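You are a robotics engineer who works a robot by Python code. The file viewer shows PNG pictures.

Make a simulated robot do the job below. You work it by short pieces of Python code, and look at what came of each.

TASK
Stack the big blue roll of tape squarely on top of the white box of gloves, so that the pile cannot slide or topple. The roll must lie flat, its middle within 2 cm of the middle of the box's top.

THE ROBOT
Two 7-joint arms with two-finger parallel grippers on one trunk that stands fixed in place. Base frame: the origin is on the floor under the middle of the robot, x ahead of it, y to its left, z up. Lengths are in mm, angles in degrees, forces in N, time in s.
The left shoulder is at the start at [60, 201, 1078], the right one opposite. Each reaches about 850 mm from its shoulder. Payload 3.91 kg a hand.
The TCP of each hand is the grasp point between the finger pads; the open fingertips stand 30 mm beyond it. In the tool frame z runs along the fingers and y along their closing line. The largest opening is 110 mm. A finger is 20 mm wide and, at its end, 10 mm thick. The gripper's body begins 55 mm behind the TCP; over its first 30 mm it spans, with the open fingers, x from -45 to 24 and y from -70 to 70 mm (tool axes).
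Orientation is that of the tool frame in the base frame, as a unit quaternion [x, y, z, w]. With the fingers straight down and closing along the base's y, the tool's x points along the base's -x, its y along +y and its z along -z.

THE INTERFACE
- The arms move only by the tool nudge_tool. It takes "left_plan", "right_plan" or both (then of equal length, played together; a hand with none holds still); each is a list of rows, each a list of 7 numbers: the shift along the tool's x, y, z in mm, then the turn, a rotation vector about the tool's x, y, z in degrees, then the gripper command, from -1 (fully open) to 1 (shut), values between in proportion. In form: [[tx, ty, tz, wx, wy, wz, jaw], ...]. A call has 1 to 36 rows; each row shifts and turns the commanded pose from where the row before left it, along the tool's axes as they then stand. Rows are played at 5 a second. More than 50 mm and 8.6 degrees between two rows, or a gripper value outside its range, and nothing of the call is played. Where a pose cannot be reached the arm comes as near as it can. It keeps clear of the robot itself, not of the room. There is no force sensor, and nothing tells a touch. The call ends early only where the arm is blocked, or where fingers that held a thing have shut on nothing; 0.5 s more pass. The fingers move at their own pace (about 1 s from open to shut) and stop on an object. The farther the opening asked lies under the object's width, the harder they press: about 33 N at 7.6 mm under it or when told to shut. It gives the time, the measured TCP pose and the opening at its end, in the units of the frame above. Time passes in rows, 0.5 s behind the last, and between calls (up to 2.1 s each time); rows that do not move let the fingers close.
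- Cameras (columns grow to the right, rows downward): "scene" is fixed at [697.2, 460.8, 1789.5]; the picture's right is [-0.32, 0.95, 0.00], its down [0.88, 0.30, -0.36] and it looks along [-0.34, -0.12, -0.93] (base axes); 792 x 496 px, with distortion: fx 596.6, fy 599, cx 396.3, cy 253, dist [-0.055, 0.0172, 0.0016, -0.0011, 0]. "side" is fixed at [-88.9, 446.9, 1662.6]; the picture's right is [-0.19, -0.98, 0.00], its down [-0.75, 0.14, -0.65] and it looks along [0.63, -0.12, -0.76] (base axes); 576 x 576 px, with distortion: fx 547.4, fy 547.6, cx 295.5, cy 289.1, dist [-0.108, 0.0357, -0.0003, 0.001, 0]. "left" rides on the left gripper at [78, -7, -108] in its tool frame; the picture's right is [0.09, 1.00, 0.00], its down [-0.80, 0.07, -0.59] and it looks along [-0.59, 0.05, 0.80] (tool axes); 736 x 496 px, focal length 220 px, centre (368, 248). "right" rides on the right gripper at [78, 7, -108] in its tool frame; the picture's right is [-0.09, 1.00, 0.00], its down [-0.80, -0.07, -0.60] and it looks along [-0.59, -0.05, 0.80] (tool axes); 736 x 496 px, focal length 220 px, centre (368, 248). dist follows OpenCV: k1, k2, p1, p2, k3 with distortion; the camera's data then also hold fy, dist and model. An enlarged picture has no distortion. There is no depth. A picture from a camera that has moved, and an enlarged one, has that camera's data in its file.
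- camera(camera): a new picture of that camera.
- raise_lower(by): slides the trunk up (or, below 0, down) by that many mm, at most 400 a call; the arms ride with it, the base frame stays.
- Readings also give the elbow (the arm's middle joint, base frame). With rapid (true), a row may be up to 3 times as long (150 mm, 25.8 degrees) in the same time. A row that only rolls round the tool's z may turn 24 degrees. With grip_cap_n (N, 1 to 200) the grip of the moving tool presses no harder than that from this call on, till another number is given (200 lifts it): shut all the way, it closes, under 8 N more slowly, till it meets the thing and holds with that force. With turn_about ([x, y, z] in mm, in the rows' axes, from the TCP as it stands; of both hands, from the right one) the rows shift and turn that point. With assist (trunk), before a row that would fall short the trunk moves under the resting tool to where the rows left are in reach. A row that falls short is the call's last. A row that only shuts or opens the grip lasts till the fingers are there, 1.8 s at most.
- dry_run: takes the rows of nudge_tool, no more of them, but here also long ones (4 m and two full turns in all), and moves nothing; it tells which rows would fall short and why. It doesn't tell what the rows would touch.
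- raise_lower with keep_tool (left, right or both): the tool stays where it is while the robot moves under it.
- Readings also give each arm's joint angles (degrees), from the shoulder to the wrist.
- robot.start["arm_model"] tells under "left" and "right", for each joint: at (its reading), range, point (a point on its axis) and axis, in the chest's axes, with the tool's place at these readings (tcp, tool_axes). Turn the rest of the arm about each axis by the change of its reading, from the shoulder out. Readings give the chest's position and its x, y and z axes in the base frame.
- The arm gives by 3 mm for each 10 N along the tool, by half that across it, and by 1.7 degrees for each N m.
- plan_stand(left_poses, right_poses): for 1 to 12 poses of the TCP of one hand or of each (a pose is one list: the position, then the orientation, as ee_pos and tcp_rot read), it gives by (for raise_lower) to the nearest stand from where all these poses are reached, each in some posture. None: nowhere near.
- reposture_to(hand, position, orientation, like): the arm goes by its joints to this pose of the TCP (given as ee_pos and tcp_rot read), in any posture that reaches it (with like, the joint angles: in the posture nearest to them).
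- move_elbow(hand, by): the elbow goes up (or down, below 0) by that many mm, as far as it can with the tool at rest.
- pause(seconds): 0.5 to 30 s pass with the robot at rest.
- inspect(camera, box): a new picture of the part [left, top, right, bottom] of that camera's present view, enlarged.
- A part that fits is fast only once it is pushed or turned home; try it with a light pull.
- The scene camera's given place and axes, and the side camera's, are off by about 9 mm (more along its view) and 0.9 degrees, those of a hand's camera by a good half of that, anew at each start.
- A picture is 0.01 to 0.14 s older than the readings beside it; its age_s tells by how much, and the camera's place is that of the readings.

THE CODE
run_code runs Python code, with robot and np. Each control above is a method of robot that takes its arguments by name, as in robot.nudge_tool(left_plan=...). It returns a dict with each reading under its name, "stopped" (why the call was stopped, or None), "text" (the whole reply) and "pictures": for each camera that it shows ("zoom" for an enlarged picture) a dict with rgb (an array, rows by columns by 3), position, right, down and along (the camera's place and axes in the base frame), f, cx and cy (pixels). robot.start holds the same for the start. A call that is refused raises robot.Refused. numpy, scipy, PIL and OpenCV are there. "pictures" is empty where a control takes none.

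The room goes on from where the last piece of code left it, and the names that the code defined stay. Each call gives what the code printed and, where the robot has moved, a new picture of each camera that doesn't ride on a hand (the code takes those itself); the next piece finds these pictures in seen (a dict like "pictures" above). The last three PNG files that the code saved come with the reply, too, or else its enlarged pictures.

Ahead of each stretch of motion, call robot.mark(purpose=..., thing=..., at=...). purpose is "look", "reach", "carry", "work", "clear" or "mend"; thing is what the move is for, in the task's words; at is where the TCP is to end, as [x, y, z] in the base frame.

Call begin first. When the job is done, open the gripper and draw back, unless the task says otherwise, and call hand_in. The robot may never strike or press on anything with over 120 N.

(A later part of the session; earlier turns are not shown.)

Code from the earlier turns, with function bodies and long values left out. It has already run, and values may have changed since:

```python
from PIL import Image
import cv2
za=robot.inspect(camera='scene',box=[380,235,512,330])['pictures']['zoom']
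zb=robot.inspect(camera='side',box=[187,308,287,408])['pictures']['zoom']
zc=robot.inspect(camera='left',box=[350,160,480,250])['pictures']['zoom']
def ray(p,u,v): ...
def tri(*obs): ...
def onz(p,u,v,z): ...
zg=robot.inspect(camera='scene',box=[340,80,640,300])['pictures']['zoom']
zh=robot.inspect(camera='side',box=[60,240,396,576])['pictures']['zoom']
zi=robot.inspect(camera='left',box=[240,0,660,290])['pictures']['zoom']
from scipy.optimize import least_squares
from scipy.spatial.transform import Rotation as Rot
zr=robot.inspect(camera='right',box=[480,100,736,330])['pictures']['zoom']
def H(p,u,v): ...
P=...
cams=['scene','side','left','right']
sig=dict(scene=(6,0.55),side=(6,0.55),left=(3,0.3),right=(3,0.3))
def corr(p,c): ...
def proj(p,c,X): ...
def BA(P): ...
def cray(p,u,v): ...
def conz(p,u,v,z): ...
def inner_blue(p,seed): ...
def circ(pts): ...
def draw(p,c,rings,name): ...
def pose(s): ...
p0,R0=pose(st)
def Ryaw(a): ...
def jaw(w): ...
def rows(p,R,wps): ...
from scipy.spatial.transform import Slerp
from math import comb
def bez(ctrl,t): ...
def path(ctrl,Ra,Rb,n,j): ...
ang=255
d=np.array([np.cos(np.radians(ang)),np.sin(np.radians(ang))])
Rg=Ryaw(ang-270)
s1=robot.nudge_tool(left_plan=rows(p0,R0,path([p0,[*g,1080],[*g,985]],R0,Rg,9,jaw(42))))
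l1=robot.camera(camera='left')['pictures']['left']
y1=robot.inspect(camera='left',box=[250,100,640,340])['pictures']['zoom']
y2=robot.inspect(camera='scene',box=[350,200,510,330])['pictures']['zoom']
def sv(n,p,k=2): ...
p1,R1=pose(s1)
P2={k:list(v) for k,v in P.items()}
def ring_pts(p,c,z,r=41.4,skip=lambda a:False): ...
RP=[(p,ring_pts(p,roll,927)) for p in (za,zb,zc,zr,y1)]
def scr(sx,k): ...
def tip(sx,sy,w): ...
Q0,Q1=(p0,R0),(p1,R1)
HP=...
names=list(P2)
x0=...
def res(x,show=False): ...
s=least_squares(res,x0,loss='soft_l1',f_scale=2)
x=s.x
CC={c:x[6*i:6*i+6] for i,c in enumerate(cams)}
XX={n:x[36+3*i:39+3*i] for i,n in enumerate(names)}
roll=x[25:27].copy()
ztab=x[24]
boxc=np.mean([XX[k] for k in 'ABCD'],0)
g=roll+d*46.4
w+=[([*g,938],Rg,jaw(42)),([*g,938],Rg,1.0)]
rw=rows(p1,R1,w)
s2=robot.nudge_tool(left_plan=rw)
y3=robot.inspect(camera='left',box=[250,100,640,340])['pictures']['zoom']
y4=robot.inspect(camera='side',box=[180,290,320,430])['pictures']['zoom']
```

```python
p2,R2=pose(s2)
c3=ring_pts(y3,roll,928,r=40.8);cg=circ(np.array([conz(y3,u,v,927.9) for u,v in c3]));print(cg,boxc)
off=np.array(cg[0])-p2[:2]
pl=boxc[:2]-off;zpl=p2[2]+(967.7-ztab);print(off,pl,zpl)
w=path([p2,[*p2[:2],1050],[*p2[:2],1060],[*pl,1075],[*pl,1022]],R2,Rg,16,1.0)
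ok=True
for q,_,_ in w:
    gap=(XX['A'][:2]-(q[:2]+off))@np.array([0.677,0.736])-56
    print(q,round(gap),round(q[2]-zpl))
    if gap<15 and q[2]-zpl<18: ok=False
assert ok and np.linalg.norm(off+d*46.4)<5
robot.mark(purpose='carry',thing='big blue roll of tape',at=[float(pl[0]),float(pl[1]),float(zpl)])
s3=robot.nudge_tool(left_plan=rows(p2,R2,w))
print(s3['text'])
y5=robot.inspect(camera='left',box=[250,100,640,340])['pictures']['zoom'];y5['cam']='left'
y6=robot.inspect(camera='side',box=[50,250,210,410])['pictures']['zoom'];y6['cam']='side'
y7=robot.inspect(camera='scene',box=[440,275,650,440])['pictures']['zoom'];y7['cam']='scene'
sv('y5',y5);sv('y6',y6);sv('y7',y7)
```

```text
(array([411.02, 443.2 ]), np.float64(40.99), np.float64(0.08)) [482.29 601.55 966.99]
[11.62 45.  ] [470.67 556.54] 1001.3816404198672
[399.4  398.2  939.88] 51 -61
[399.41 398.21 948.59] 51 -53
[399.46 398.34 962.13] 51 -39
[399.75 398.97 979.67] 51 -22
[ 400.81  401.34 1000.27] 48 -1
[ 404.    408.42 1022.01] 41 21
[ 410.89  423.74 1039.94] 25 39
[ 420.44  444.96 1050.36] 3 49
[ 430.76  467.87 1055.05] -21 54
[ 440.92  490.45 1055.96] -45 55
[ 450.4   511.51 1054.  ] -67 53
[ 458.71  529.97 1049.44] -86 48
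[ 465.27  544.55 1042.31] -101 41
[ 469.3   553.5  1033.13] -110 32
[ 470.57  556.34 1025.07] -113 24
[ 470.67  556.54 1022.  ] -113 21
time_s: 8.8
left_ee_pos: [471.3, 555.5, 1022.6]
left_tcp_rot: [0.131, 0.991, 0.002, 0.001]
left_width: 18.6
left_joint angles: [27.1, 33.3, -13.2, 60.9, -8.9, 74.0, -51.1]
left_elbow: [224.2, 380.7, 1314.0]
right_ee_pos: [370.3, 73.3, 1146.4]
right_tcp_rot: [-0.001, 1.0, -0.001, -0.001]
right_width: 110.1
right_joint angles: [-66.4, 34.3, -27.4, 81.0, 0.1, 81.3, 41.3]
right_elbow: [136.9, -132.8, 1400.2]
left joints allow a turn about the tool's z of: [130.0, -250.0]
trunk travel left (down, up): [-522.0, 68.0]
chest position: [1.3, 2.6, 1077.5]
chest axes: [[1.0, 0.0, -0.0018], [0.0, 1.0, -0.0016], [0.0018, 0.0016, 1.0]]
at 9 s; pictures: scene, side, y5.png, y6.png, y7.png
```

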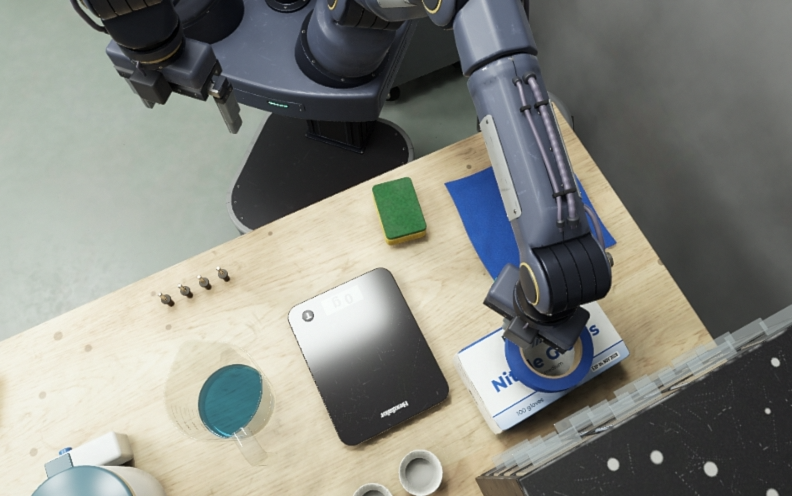

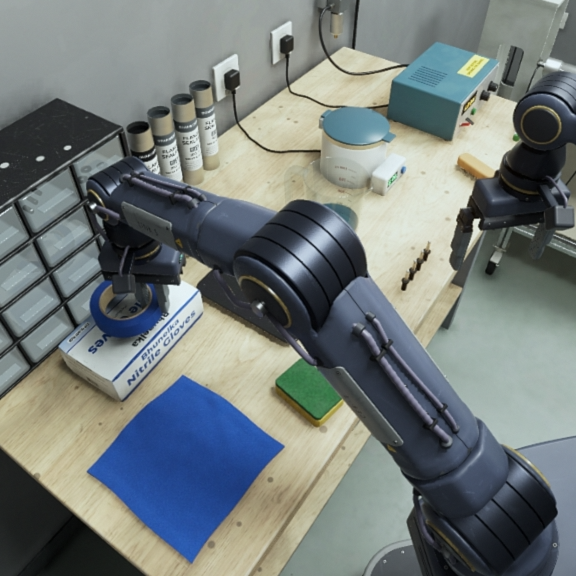

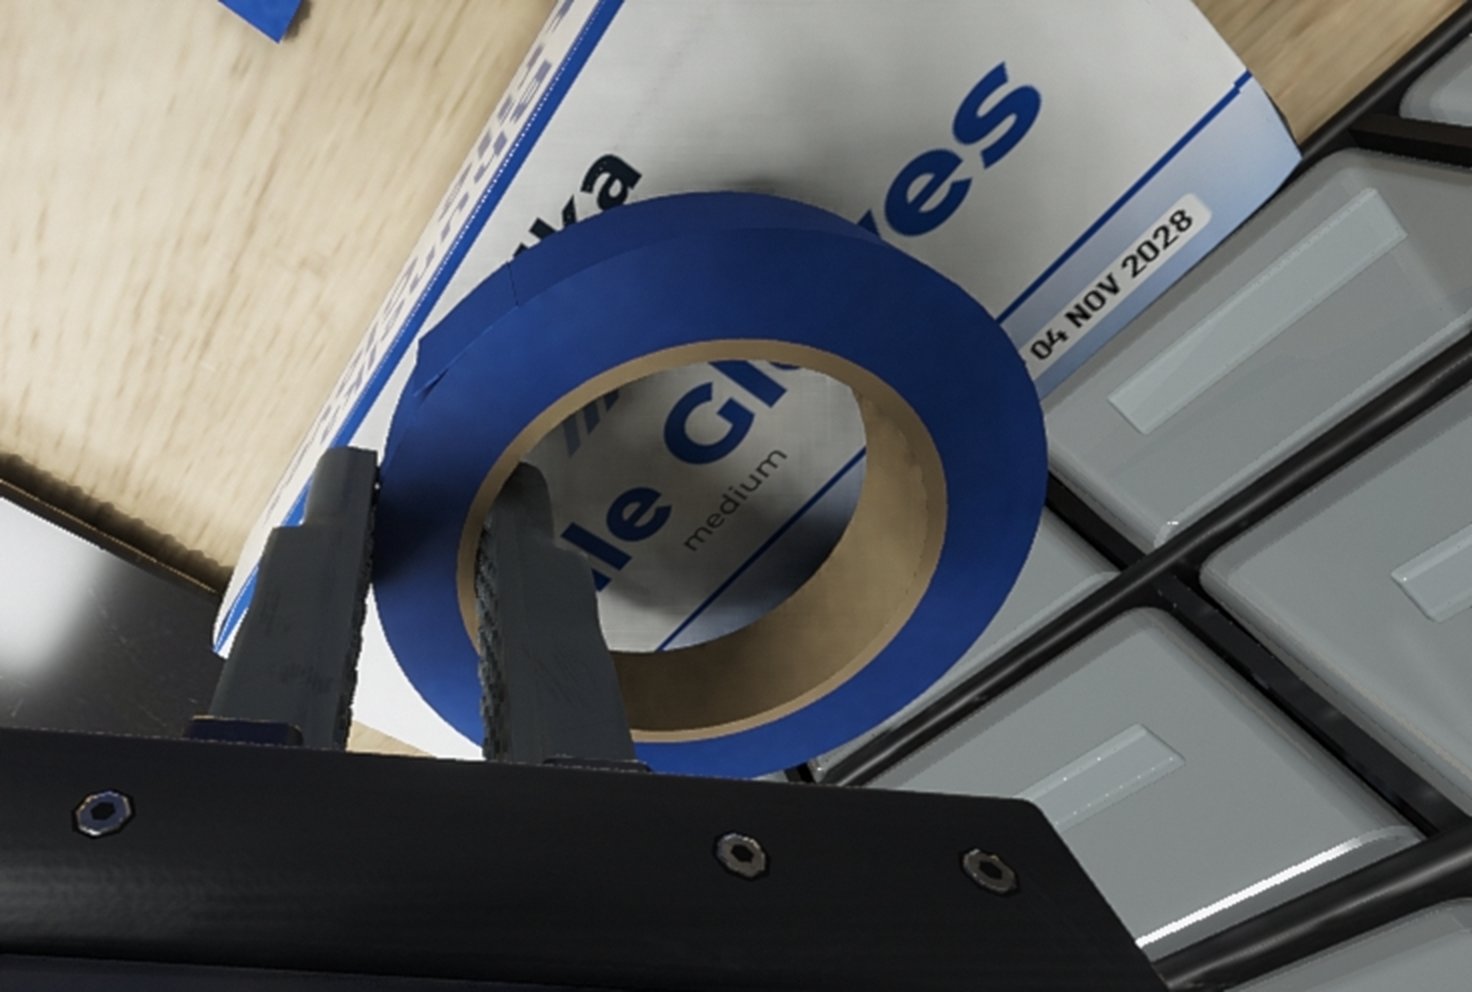

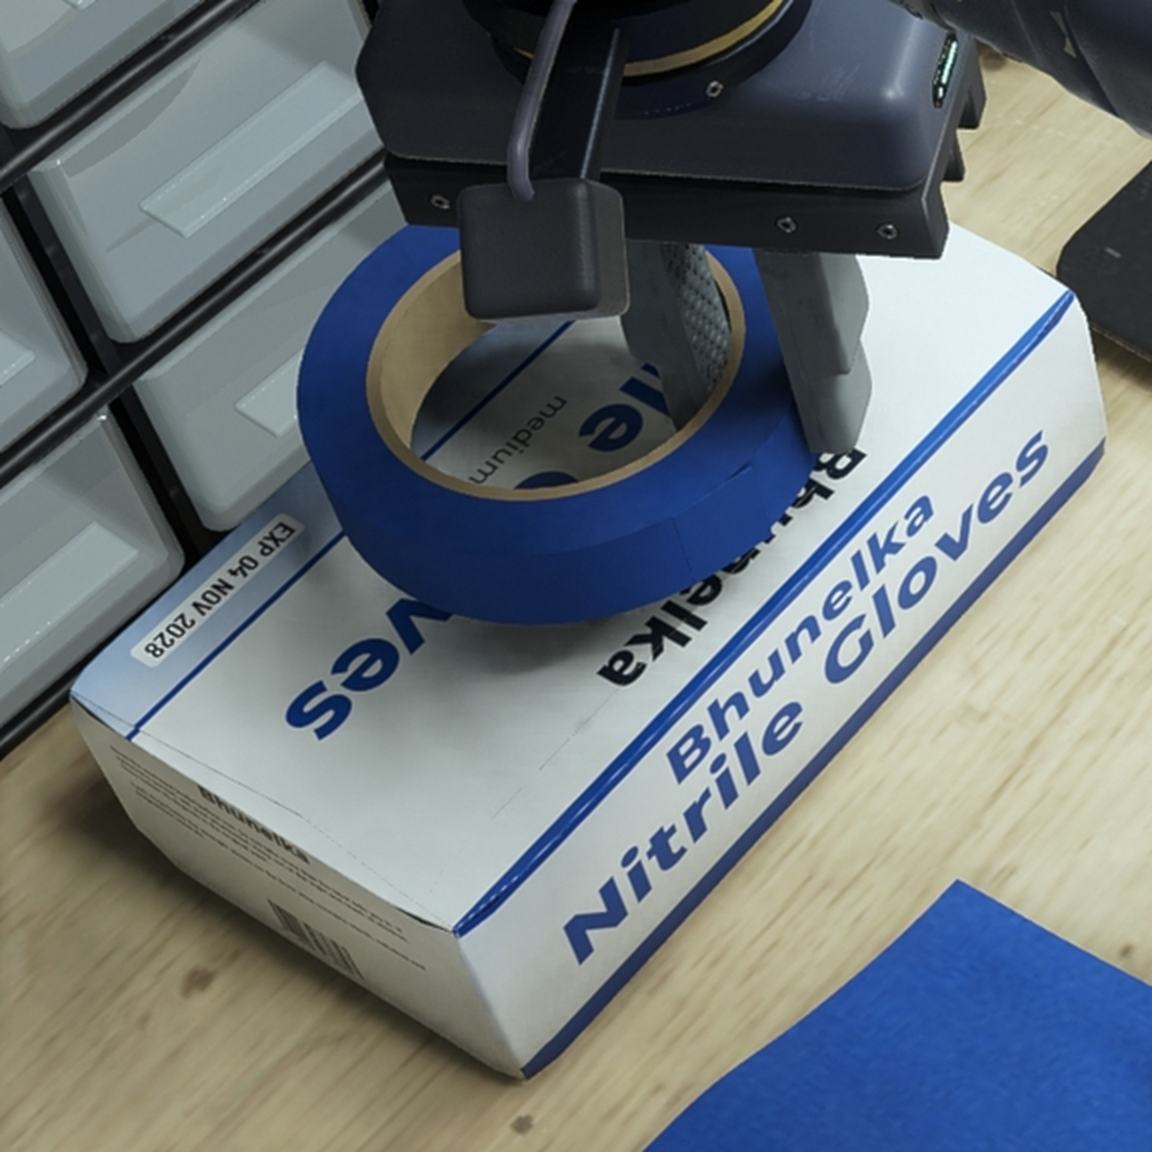

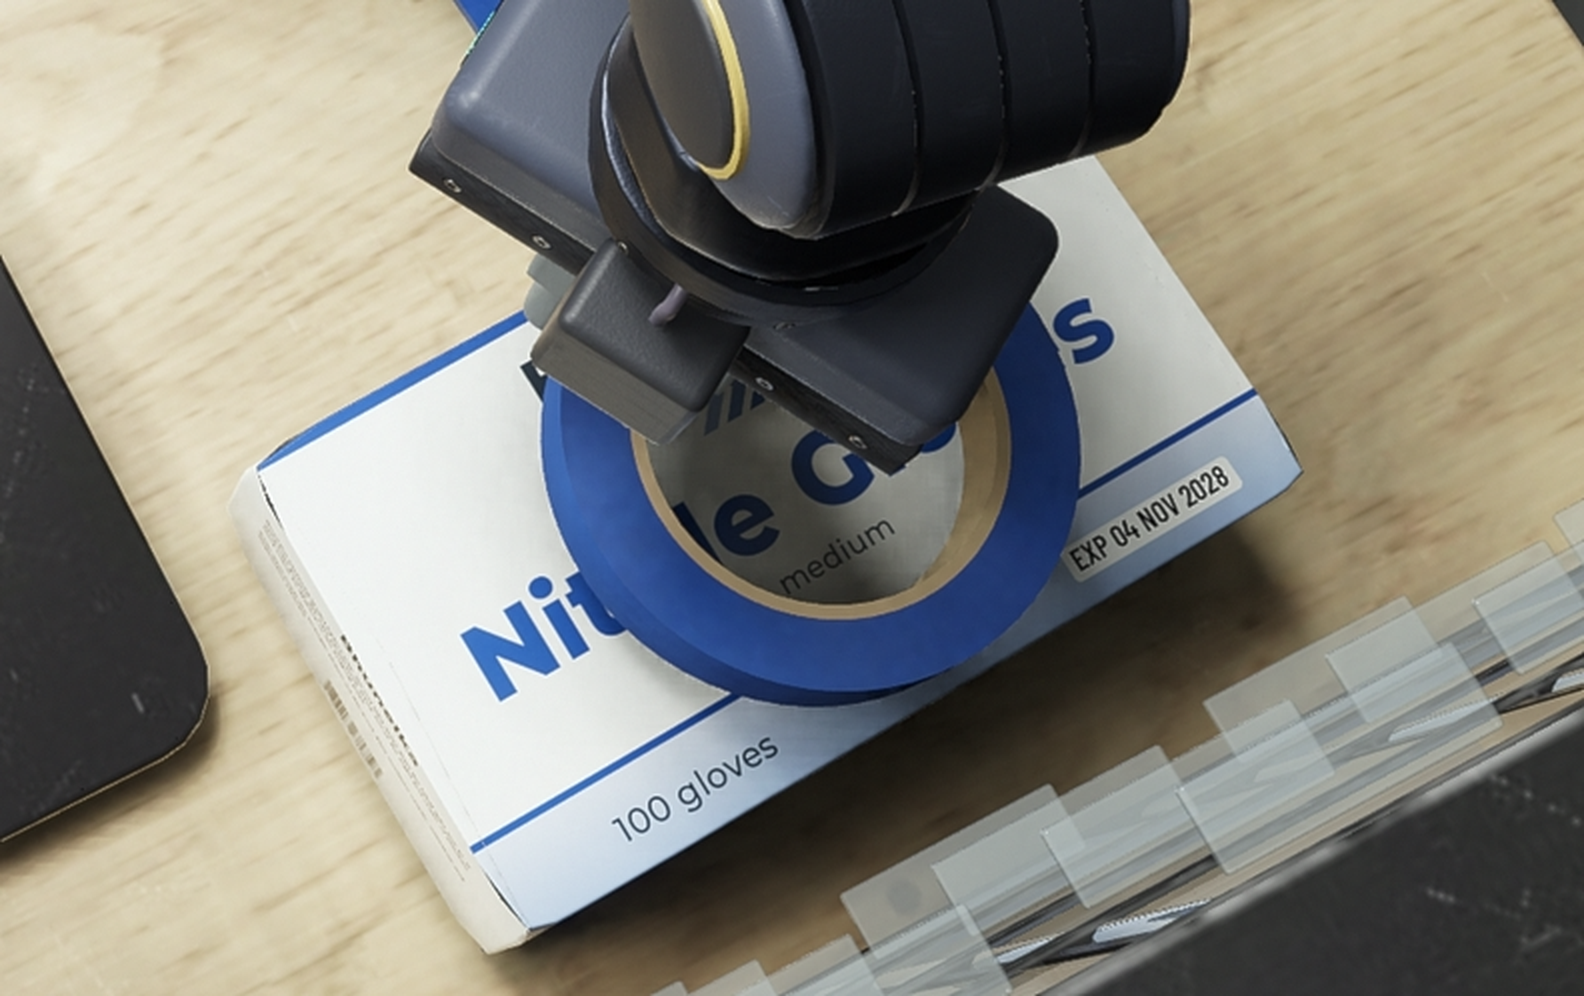

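```python
def ctri(*obs):
    A=np.zeros((3,3));b=np.zeros(3);rs=[cray(*o) for o in obs]
    for o,d_ in rs:
        M=np.eye(3)-np.outer(d_,d_);A+=M;b+=M@o
    X=np.linalg.solve(A,b)
    return X.round(1),[round(float(np.linalg.norm(np.cross(X-o,d_))),1) for o,d_ in rs]
print('m',ctri(H(y5,695,551),H(y6,558,396),H(y7,787,594)))
print('s',ctri(H(y5,1003,63),H(y6,322,740),H(y7,1091,293)))
print('C',ctri(H(y5,1302,156),H(y6,70,692),H(y7,1302,472)))
print('c1',ctri(H(y5,279,43),H(y6,958,879),(za,697,312)),XX['c1'])
for z in (1011,1013.5,1016):
    print(z,[circ(np.array([conz(p,u,v,z) for u,v in ring_pts(p,boxc,1013.5,40.8)])) for p in (y5,y6,y7)])
# roll height from the bottom rim in the hand picture
for z in (987,989,991):
    print(z,circ(np.array([conz(y5,u/2,v/2,z) for u,v in ((856,392),(867,460),(850,525),(800,590),(730,635),(660,651),(615,651))])))
```

```text
m (array([509.1, 609.9, 968.4]), [0.9, 0.5, 0.4])
s (array([420.3, 658.8, 970.1]), [0.8, 0.6, 0.5])
C (array([444.5, 713.8, 968. ]), [0.3, 0.2, 0.2])
c1 (array([399.3, 532.4, 906.9]), [0.9, 0.4, 0.7]) [398.92 532.22 907.74]
1011 [(array([484.28, 600.38]), np.float64(41.54), np.float64(0.07)), (array([485.36, 599.93]), np.float64(41.02), np.float64(0.09)), (array([481.94, 599.28]), np.float64(40.97), np.float64(0.05))]
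1013.5 [(array([482.41, 599.79]), np.float64(40.67), np.float64(0.07)), (array([483.18, 599.35]), np.float64(40.86), np.float64(0.09)), (array([482.65, 598.81]), np.float64(40.84), np.float64(0.05))]
1016 [(array([480.55, 599.2 ]), np.float64(39.8), np.float64(0.07)), (array([480.99, 598.76]), np.float64(40.7), np.float64(0.09)), (array([483.35, 598.33]), np.float64(40.7), np.float64(0.05))]
987 (array([483.82, 600.38]), np.float64(38.42), np.float64(0.17))
989 (array([482.59, 599.99]), np.float64(37.88), np.float64(0.17))
991 (array([481.35, 599.6 ]), np.float64(37.35), np.float64(0.16))
at 9 s; pictures: none, as the robot has not moved
```

```python
p3,R3=pose(s3)
tgt=np.array([470.9,557.2,1001.5])
robot.mark(purpose='carry',thing='big blue roll of tape',at=tgt.tolist())
s4=robot.nudge_tool(left_plan=rows(p3,R3,path([p3,[*tgt[:2],1014],tgt],R3,Rg,5,1.0)))
print(s4['text'])
y8=robot.inspect(camera='left',box=[250,100,640,340])['pictures']['zoom'];y8['cam']='left'
y9=robot.inspect(camera='side',box=[50,250,210,410])['pictures']['zoom'];y9['cam']='side'
y10=robot.inspect(camera='scene',box=[440,275,650,440])['pictures']['zoom'];y10['cam']='scene'
y11=robot.inspect(camera='right',box=[640,180,736,300])['pictures']['zoom'];y11['cam']='right'
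sv('y8',y8);sv('y9',y9);sv('y11',y11,1)
for z in (991,993,995):
    print(z,[circ(np.array([conz(p,u,v,z) for u,v in ring_pts(p,boxc,993,40.8)])) for p in (y8,y9,y10)])
```

```text
time_s: 10.2
left_ee_pos: [470.7, 558.3, 1003.3]
left_tcp_rot: [0.129, 0.992, -0.001, 0.001]
left_width: 18.6
left_joint angles: [27.9, 34.7, -13.2, 61.9, -8.5, 71.6, -51.1]
left_elbow: [231.9, 381.2, 1305.2]
right_ee_pos: [368.8, 72.0, 1146.3]
right_tcp_rot: [-0.001, 1.0, -0.001, -0.001]
right_width: 110.1
right_joint angles: [-66.4, 34.4, -27.4, 81.0, 0.1, 81.3, 41.3]
right_elbow: [136.9, -132.8, 1400.2]
left joints allow a turn about the tool's z of: [130.0, -250.0]
trunk travel left (down, up): [-522.0, 68.0]
chest position: [1.0, 2.2, 1077.6]
chest axes: [[1.0, 0.0, -0.0015], [0.0, 1.0, -0.0012], [0.0015, 0.0012, 1.0]]
991 [(array([484.35, 602.16]), np.float64(41.52), np.float64(0.05)), (array([485.  , 601.16]), np.float64(41.03), np.float64(0.06)), (array([481.48, 600.57]), np.float64(40.97), np.float64(0.05))]
993 [(array([482.87, 601.69]), np.float64(40.82), np.float64(0.05)), (array([483.3, 600.7]), np.float64(40.91), np.float64(0.06)), (array([482.03, 600.2 ]), np.float64(40.87), np.float64(0.05))]
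995 [(array([481.39, 601.21]), np.float64(40.13), np.float64(0.05)), (array([481.61, 600.24]), np.float64(40.78), np.float64(0.06)), (array([482.58, 599.83]), np.float64(40.76), np.float64(0.05))]
at 10 s; pictures: scene, side, y8.png, y9.png, y11.png
```

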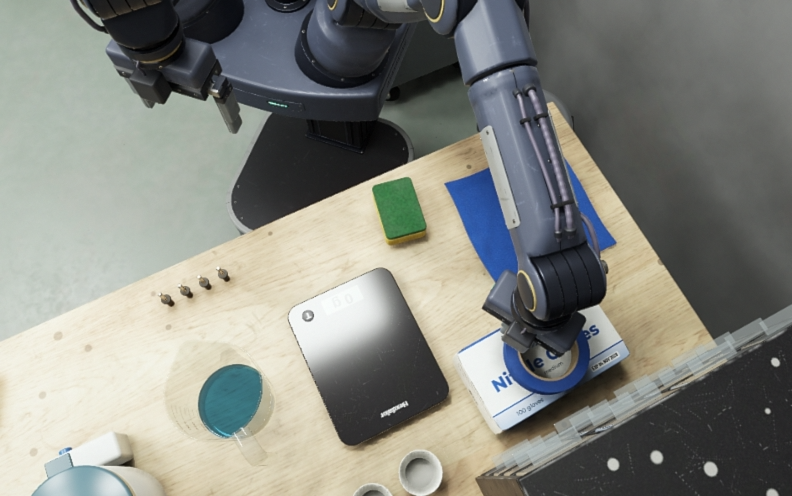

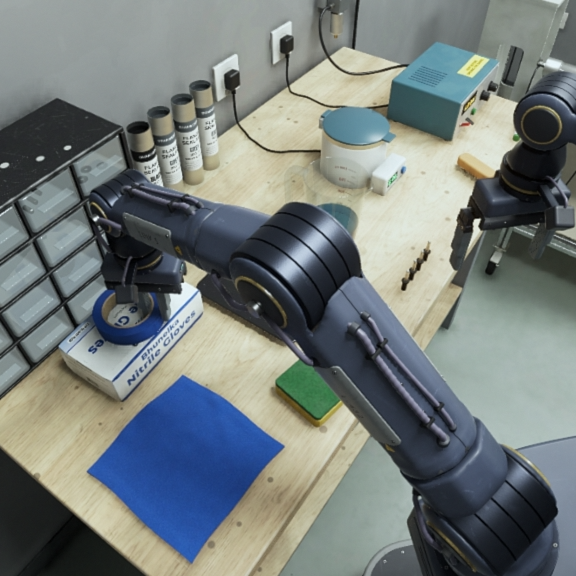

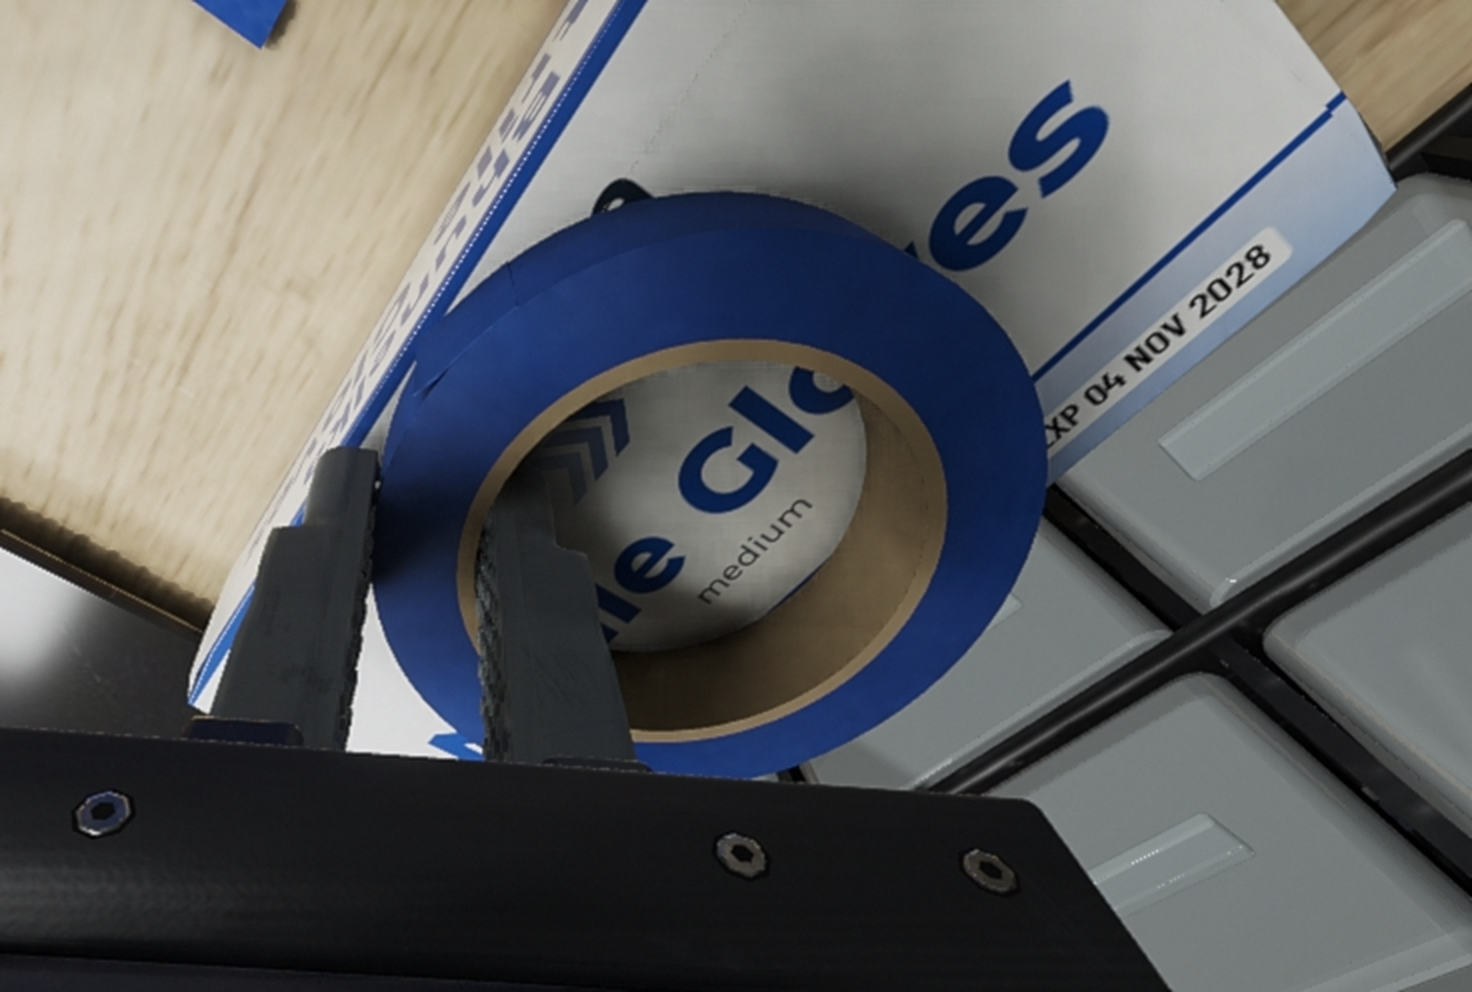

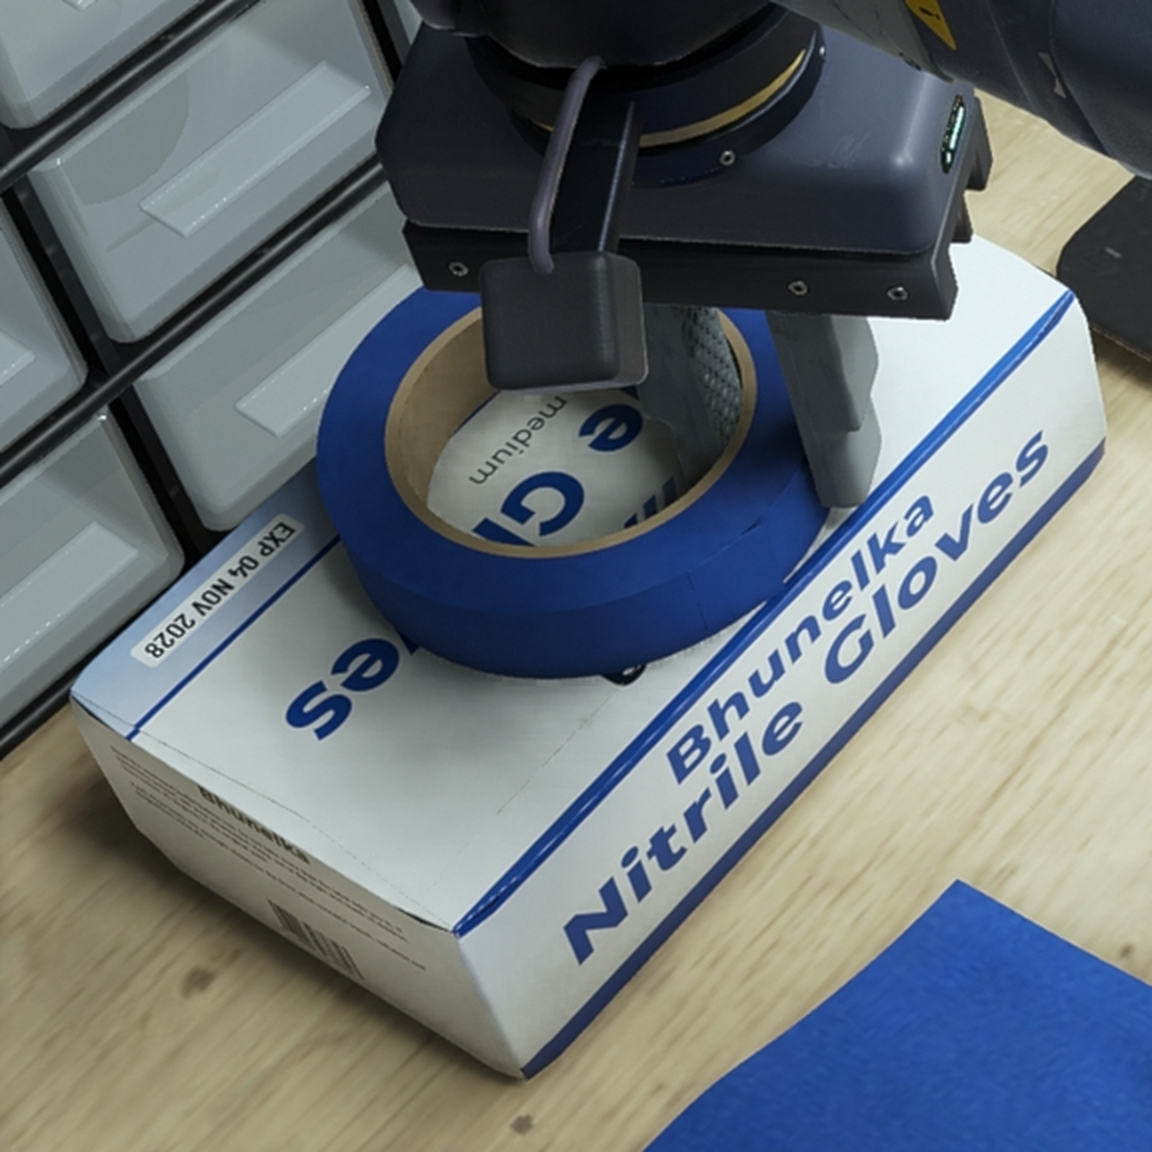

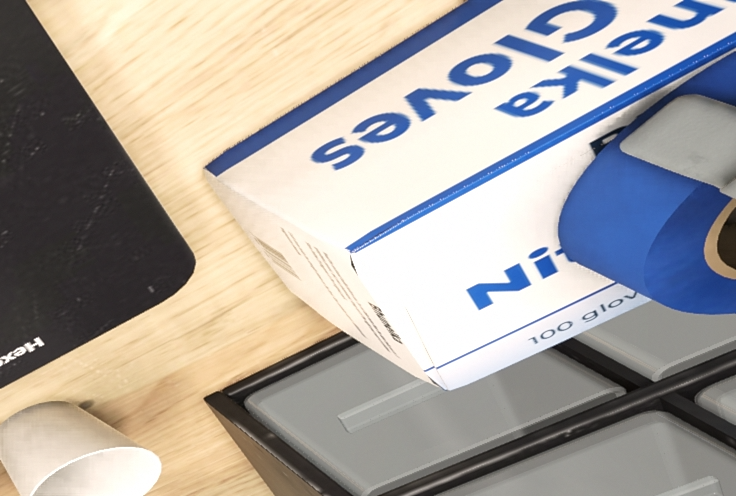

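```python
p4,R4=pose(s4)
end=np.array([425.,505.,1125.])
robot.mark(purpose='clear',thing='big blue roll of tape',at=end.tolist())
w=path([p4,[*p4[:2],1075],[*p4[:2],1105],end],R4,R4,9,jaw(44))
for q,_,_ in w: print(q)
s5=robot.nudge_tool(left_plan=[[0,0,0,0,0,0,jaw(44)]]+rows(p4,R4,w))
print(s5['text'])
f1=robot.inspect(camera='left',box=[330,150,640,340])['pictures']['zoom'];f1['cam']='left'
f2=robot.inspect(camera='side',box=[50,250,210,410])['pictures']['zoom'];f2['cam']='side'
f3=robot.inspect(camera='scene',box=[440,275,650,440])['pictures']['zoom'];f3['cam']='scene'
sv('f1',f1,1);sv('f2',f2,1);sv('f3',f3,1)
for z in (991,993,995):
    print(z,[circ(np.array([conz(p,u,v,z) for u,v in ring_pts(p,boxc,993,40.8)])) for p in (f2,f3)],boxc)
```

```text
[ 470.7   558.3  1008.72]
[ 470.66  558.25 1023.23]
[ 470.24  557.76 1044.23]
[ 468.16  555.34 1068.9 ]
[ 461.48  547.54 1092.82]
[ 449.57  533.65 1109.49]
[ 437.3   519.35 1118.72]
[ 428.38  508.94 1123.46]
[ 425.  505. 1125.]
time_s: 13.0
left_ee_pos: [424.8, 504.5, 1123.3]
left_tcp_rot: [0.129, 0.992, -0.001, 0.001]
left_width: 44.5
left_joint angles: [19.3, 17.8, -13.1, 69.3, -13.0, 82.7, -45.9]
left_elbow: [157.7, 344.4, 1370.9]
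right_ee_pos: [369.0, 72.3, 1146.3]
right_tcp_rot: [-0.001, 1.0, -0.001, -0.001]
right_width: 110.1
right_joint angles: [-66.3, 34.4, -27.4, 80.9, 0.2, 81.4, 41.3]
right_elbow: [134.3, -130.5, 1399.4]
left joints allow a turn about the tool's z of: [130.0, -230.0]
trunk travel left (down, up): [-522.0, 68.0]
chest position: [0.9, 2.3, 1077.5]
chest axes: [[1.0, 0.0, -0.0014], [0.0, 1.0, -0.0013], [0.0014, 0.0013, 1.0]]
991 [(array([485.16, 601.75]), np.float64(41.0), np.float64(0.06)), (array([481.65, 601.13]), np.float64(40.94), np.float64(0.04))] [482.29 601.55 966.99]
993 [(array([483.47, 601.29]), np.float64(40.88), np.float64(0.06)), (array([482.2 , 600.75]), np.float64(40.83), np.float64(0.04))] [482.29 601.55 966.99]
995 [(array([481.78, 600.83]), np.float64(40.75), np.float64(0.06)), (array([482.75, 600.38]), np.float64(40.73), np.float64(0.04))] [482.29 601.55 966.99]
at 13 s; pictures: scene, side, f1.png, f2.png, f3.png
```

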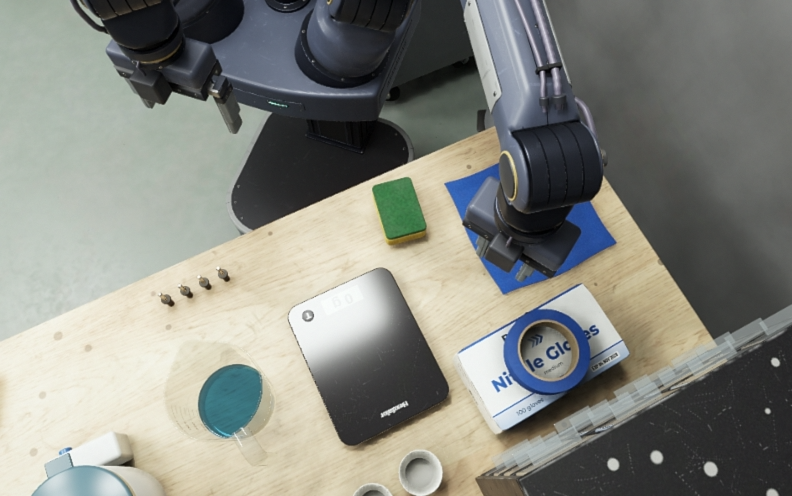

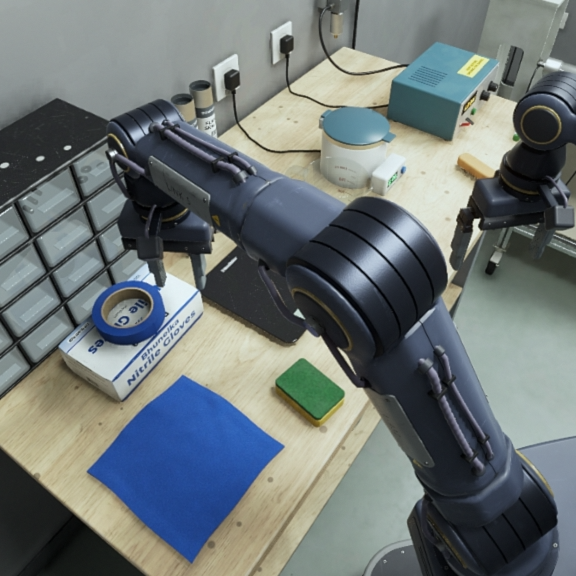

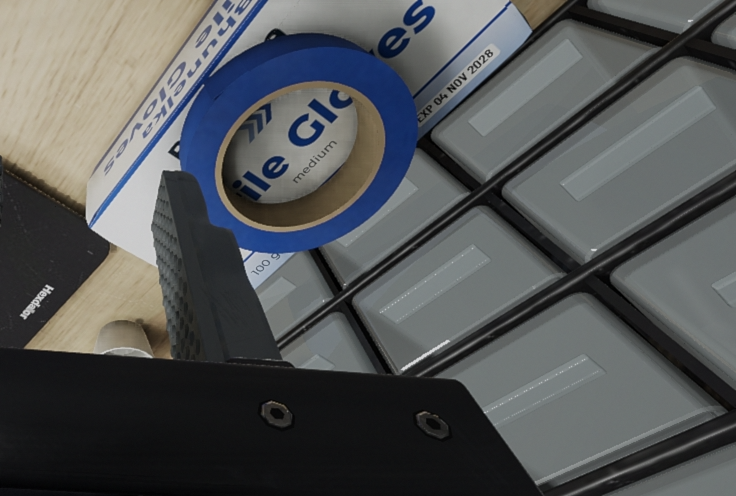

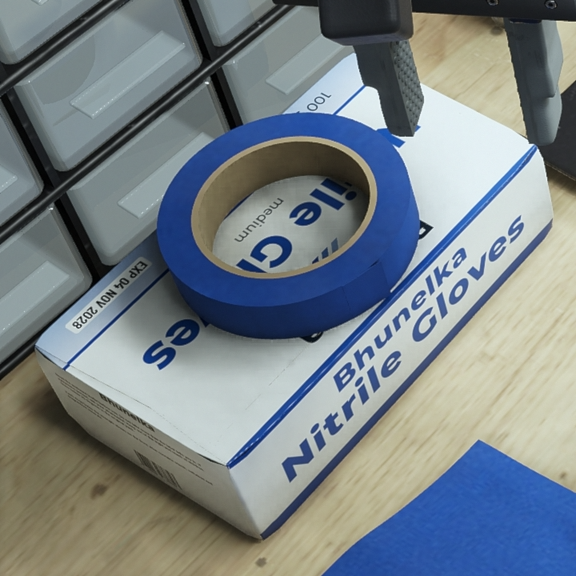

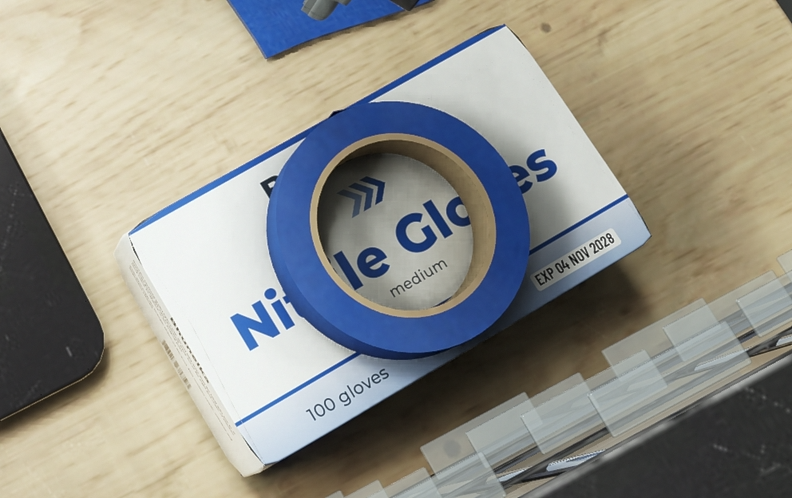

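Request:
hand_in()

```text
Handed in.
```

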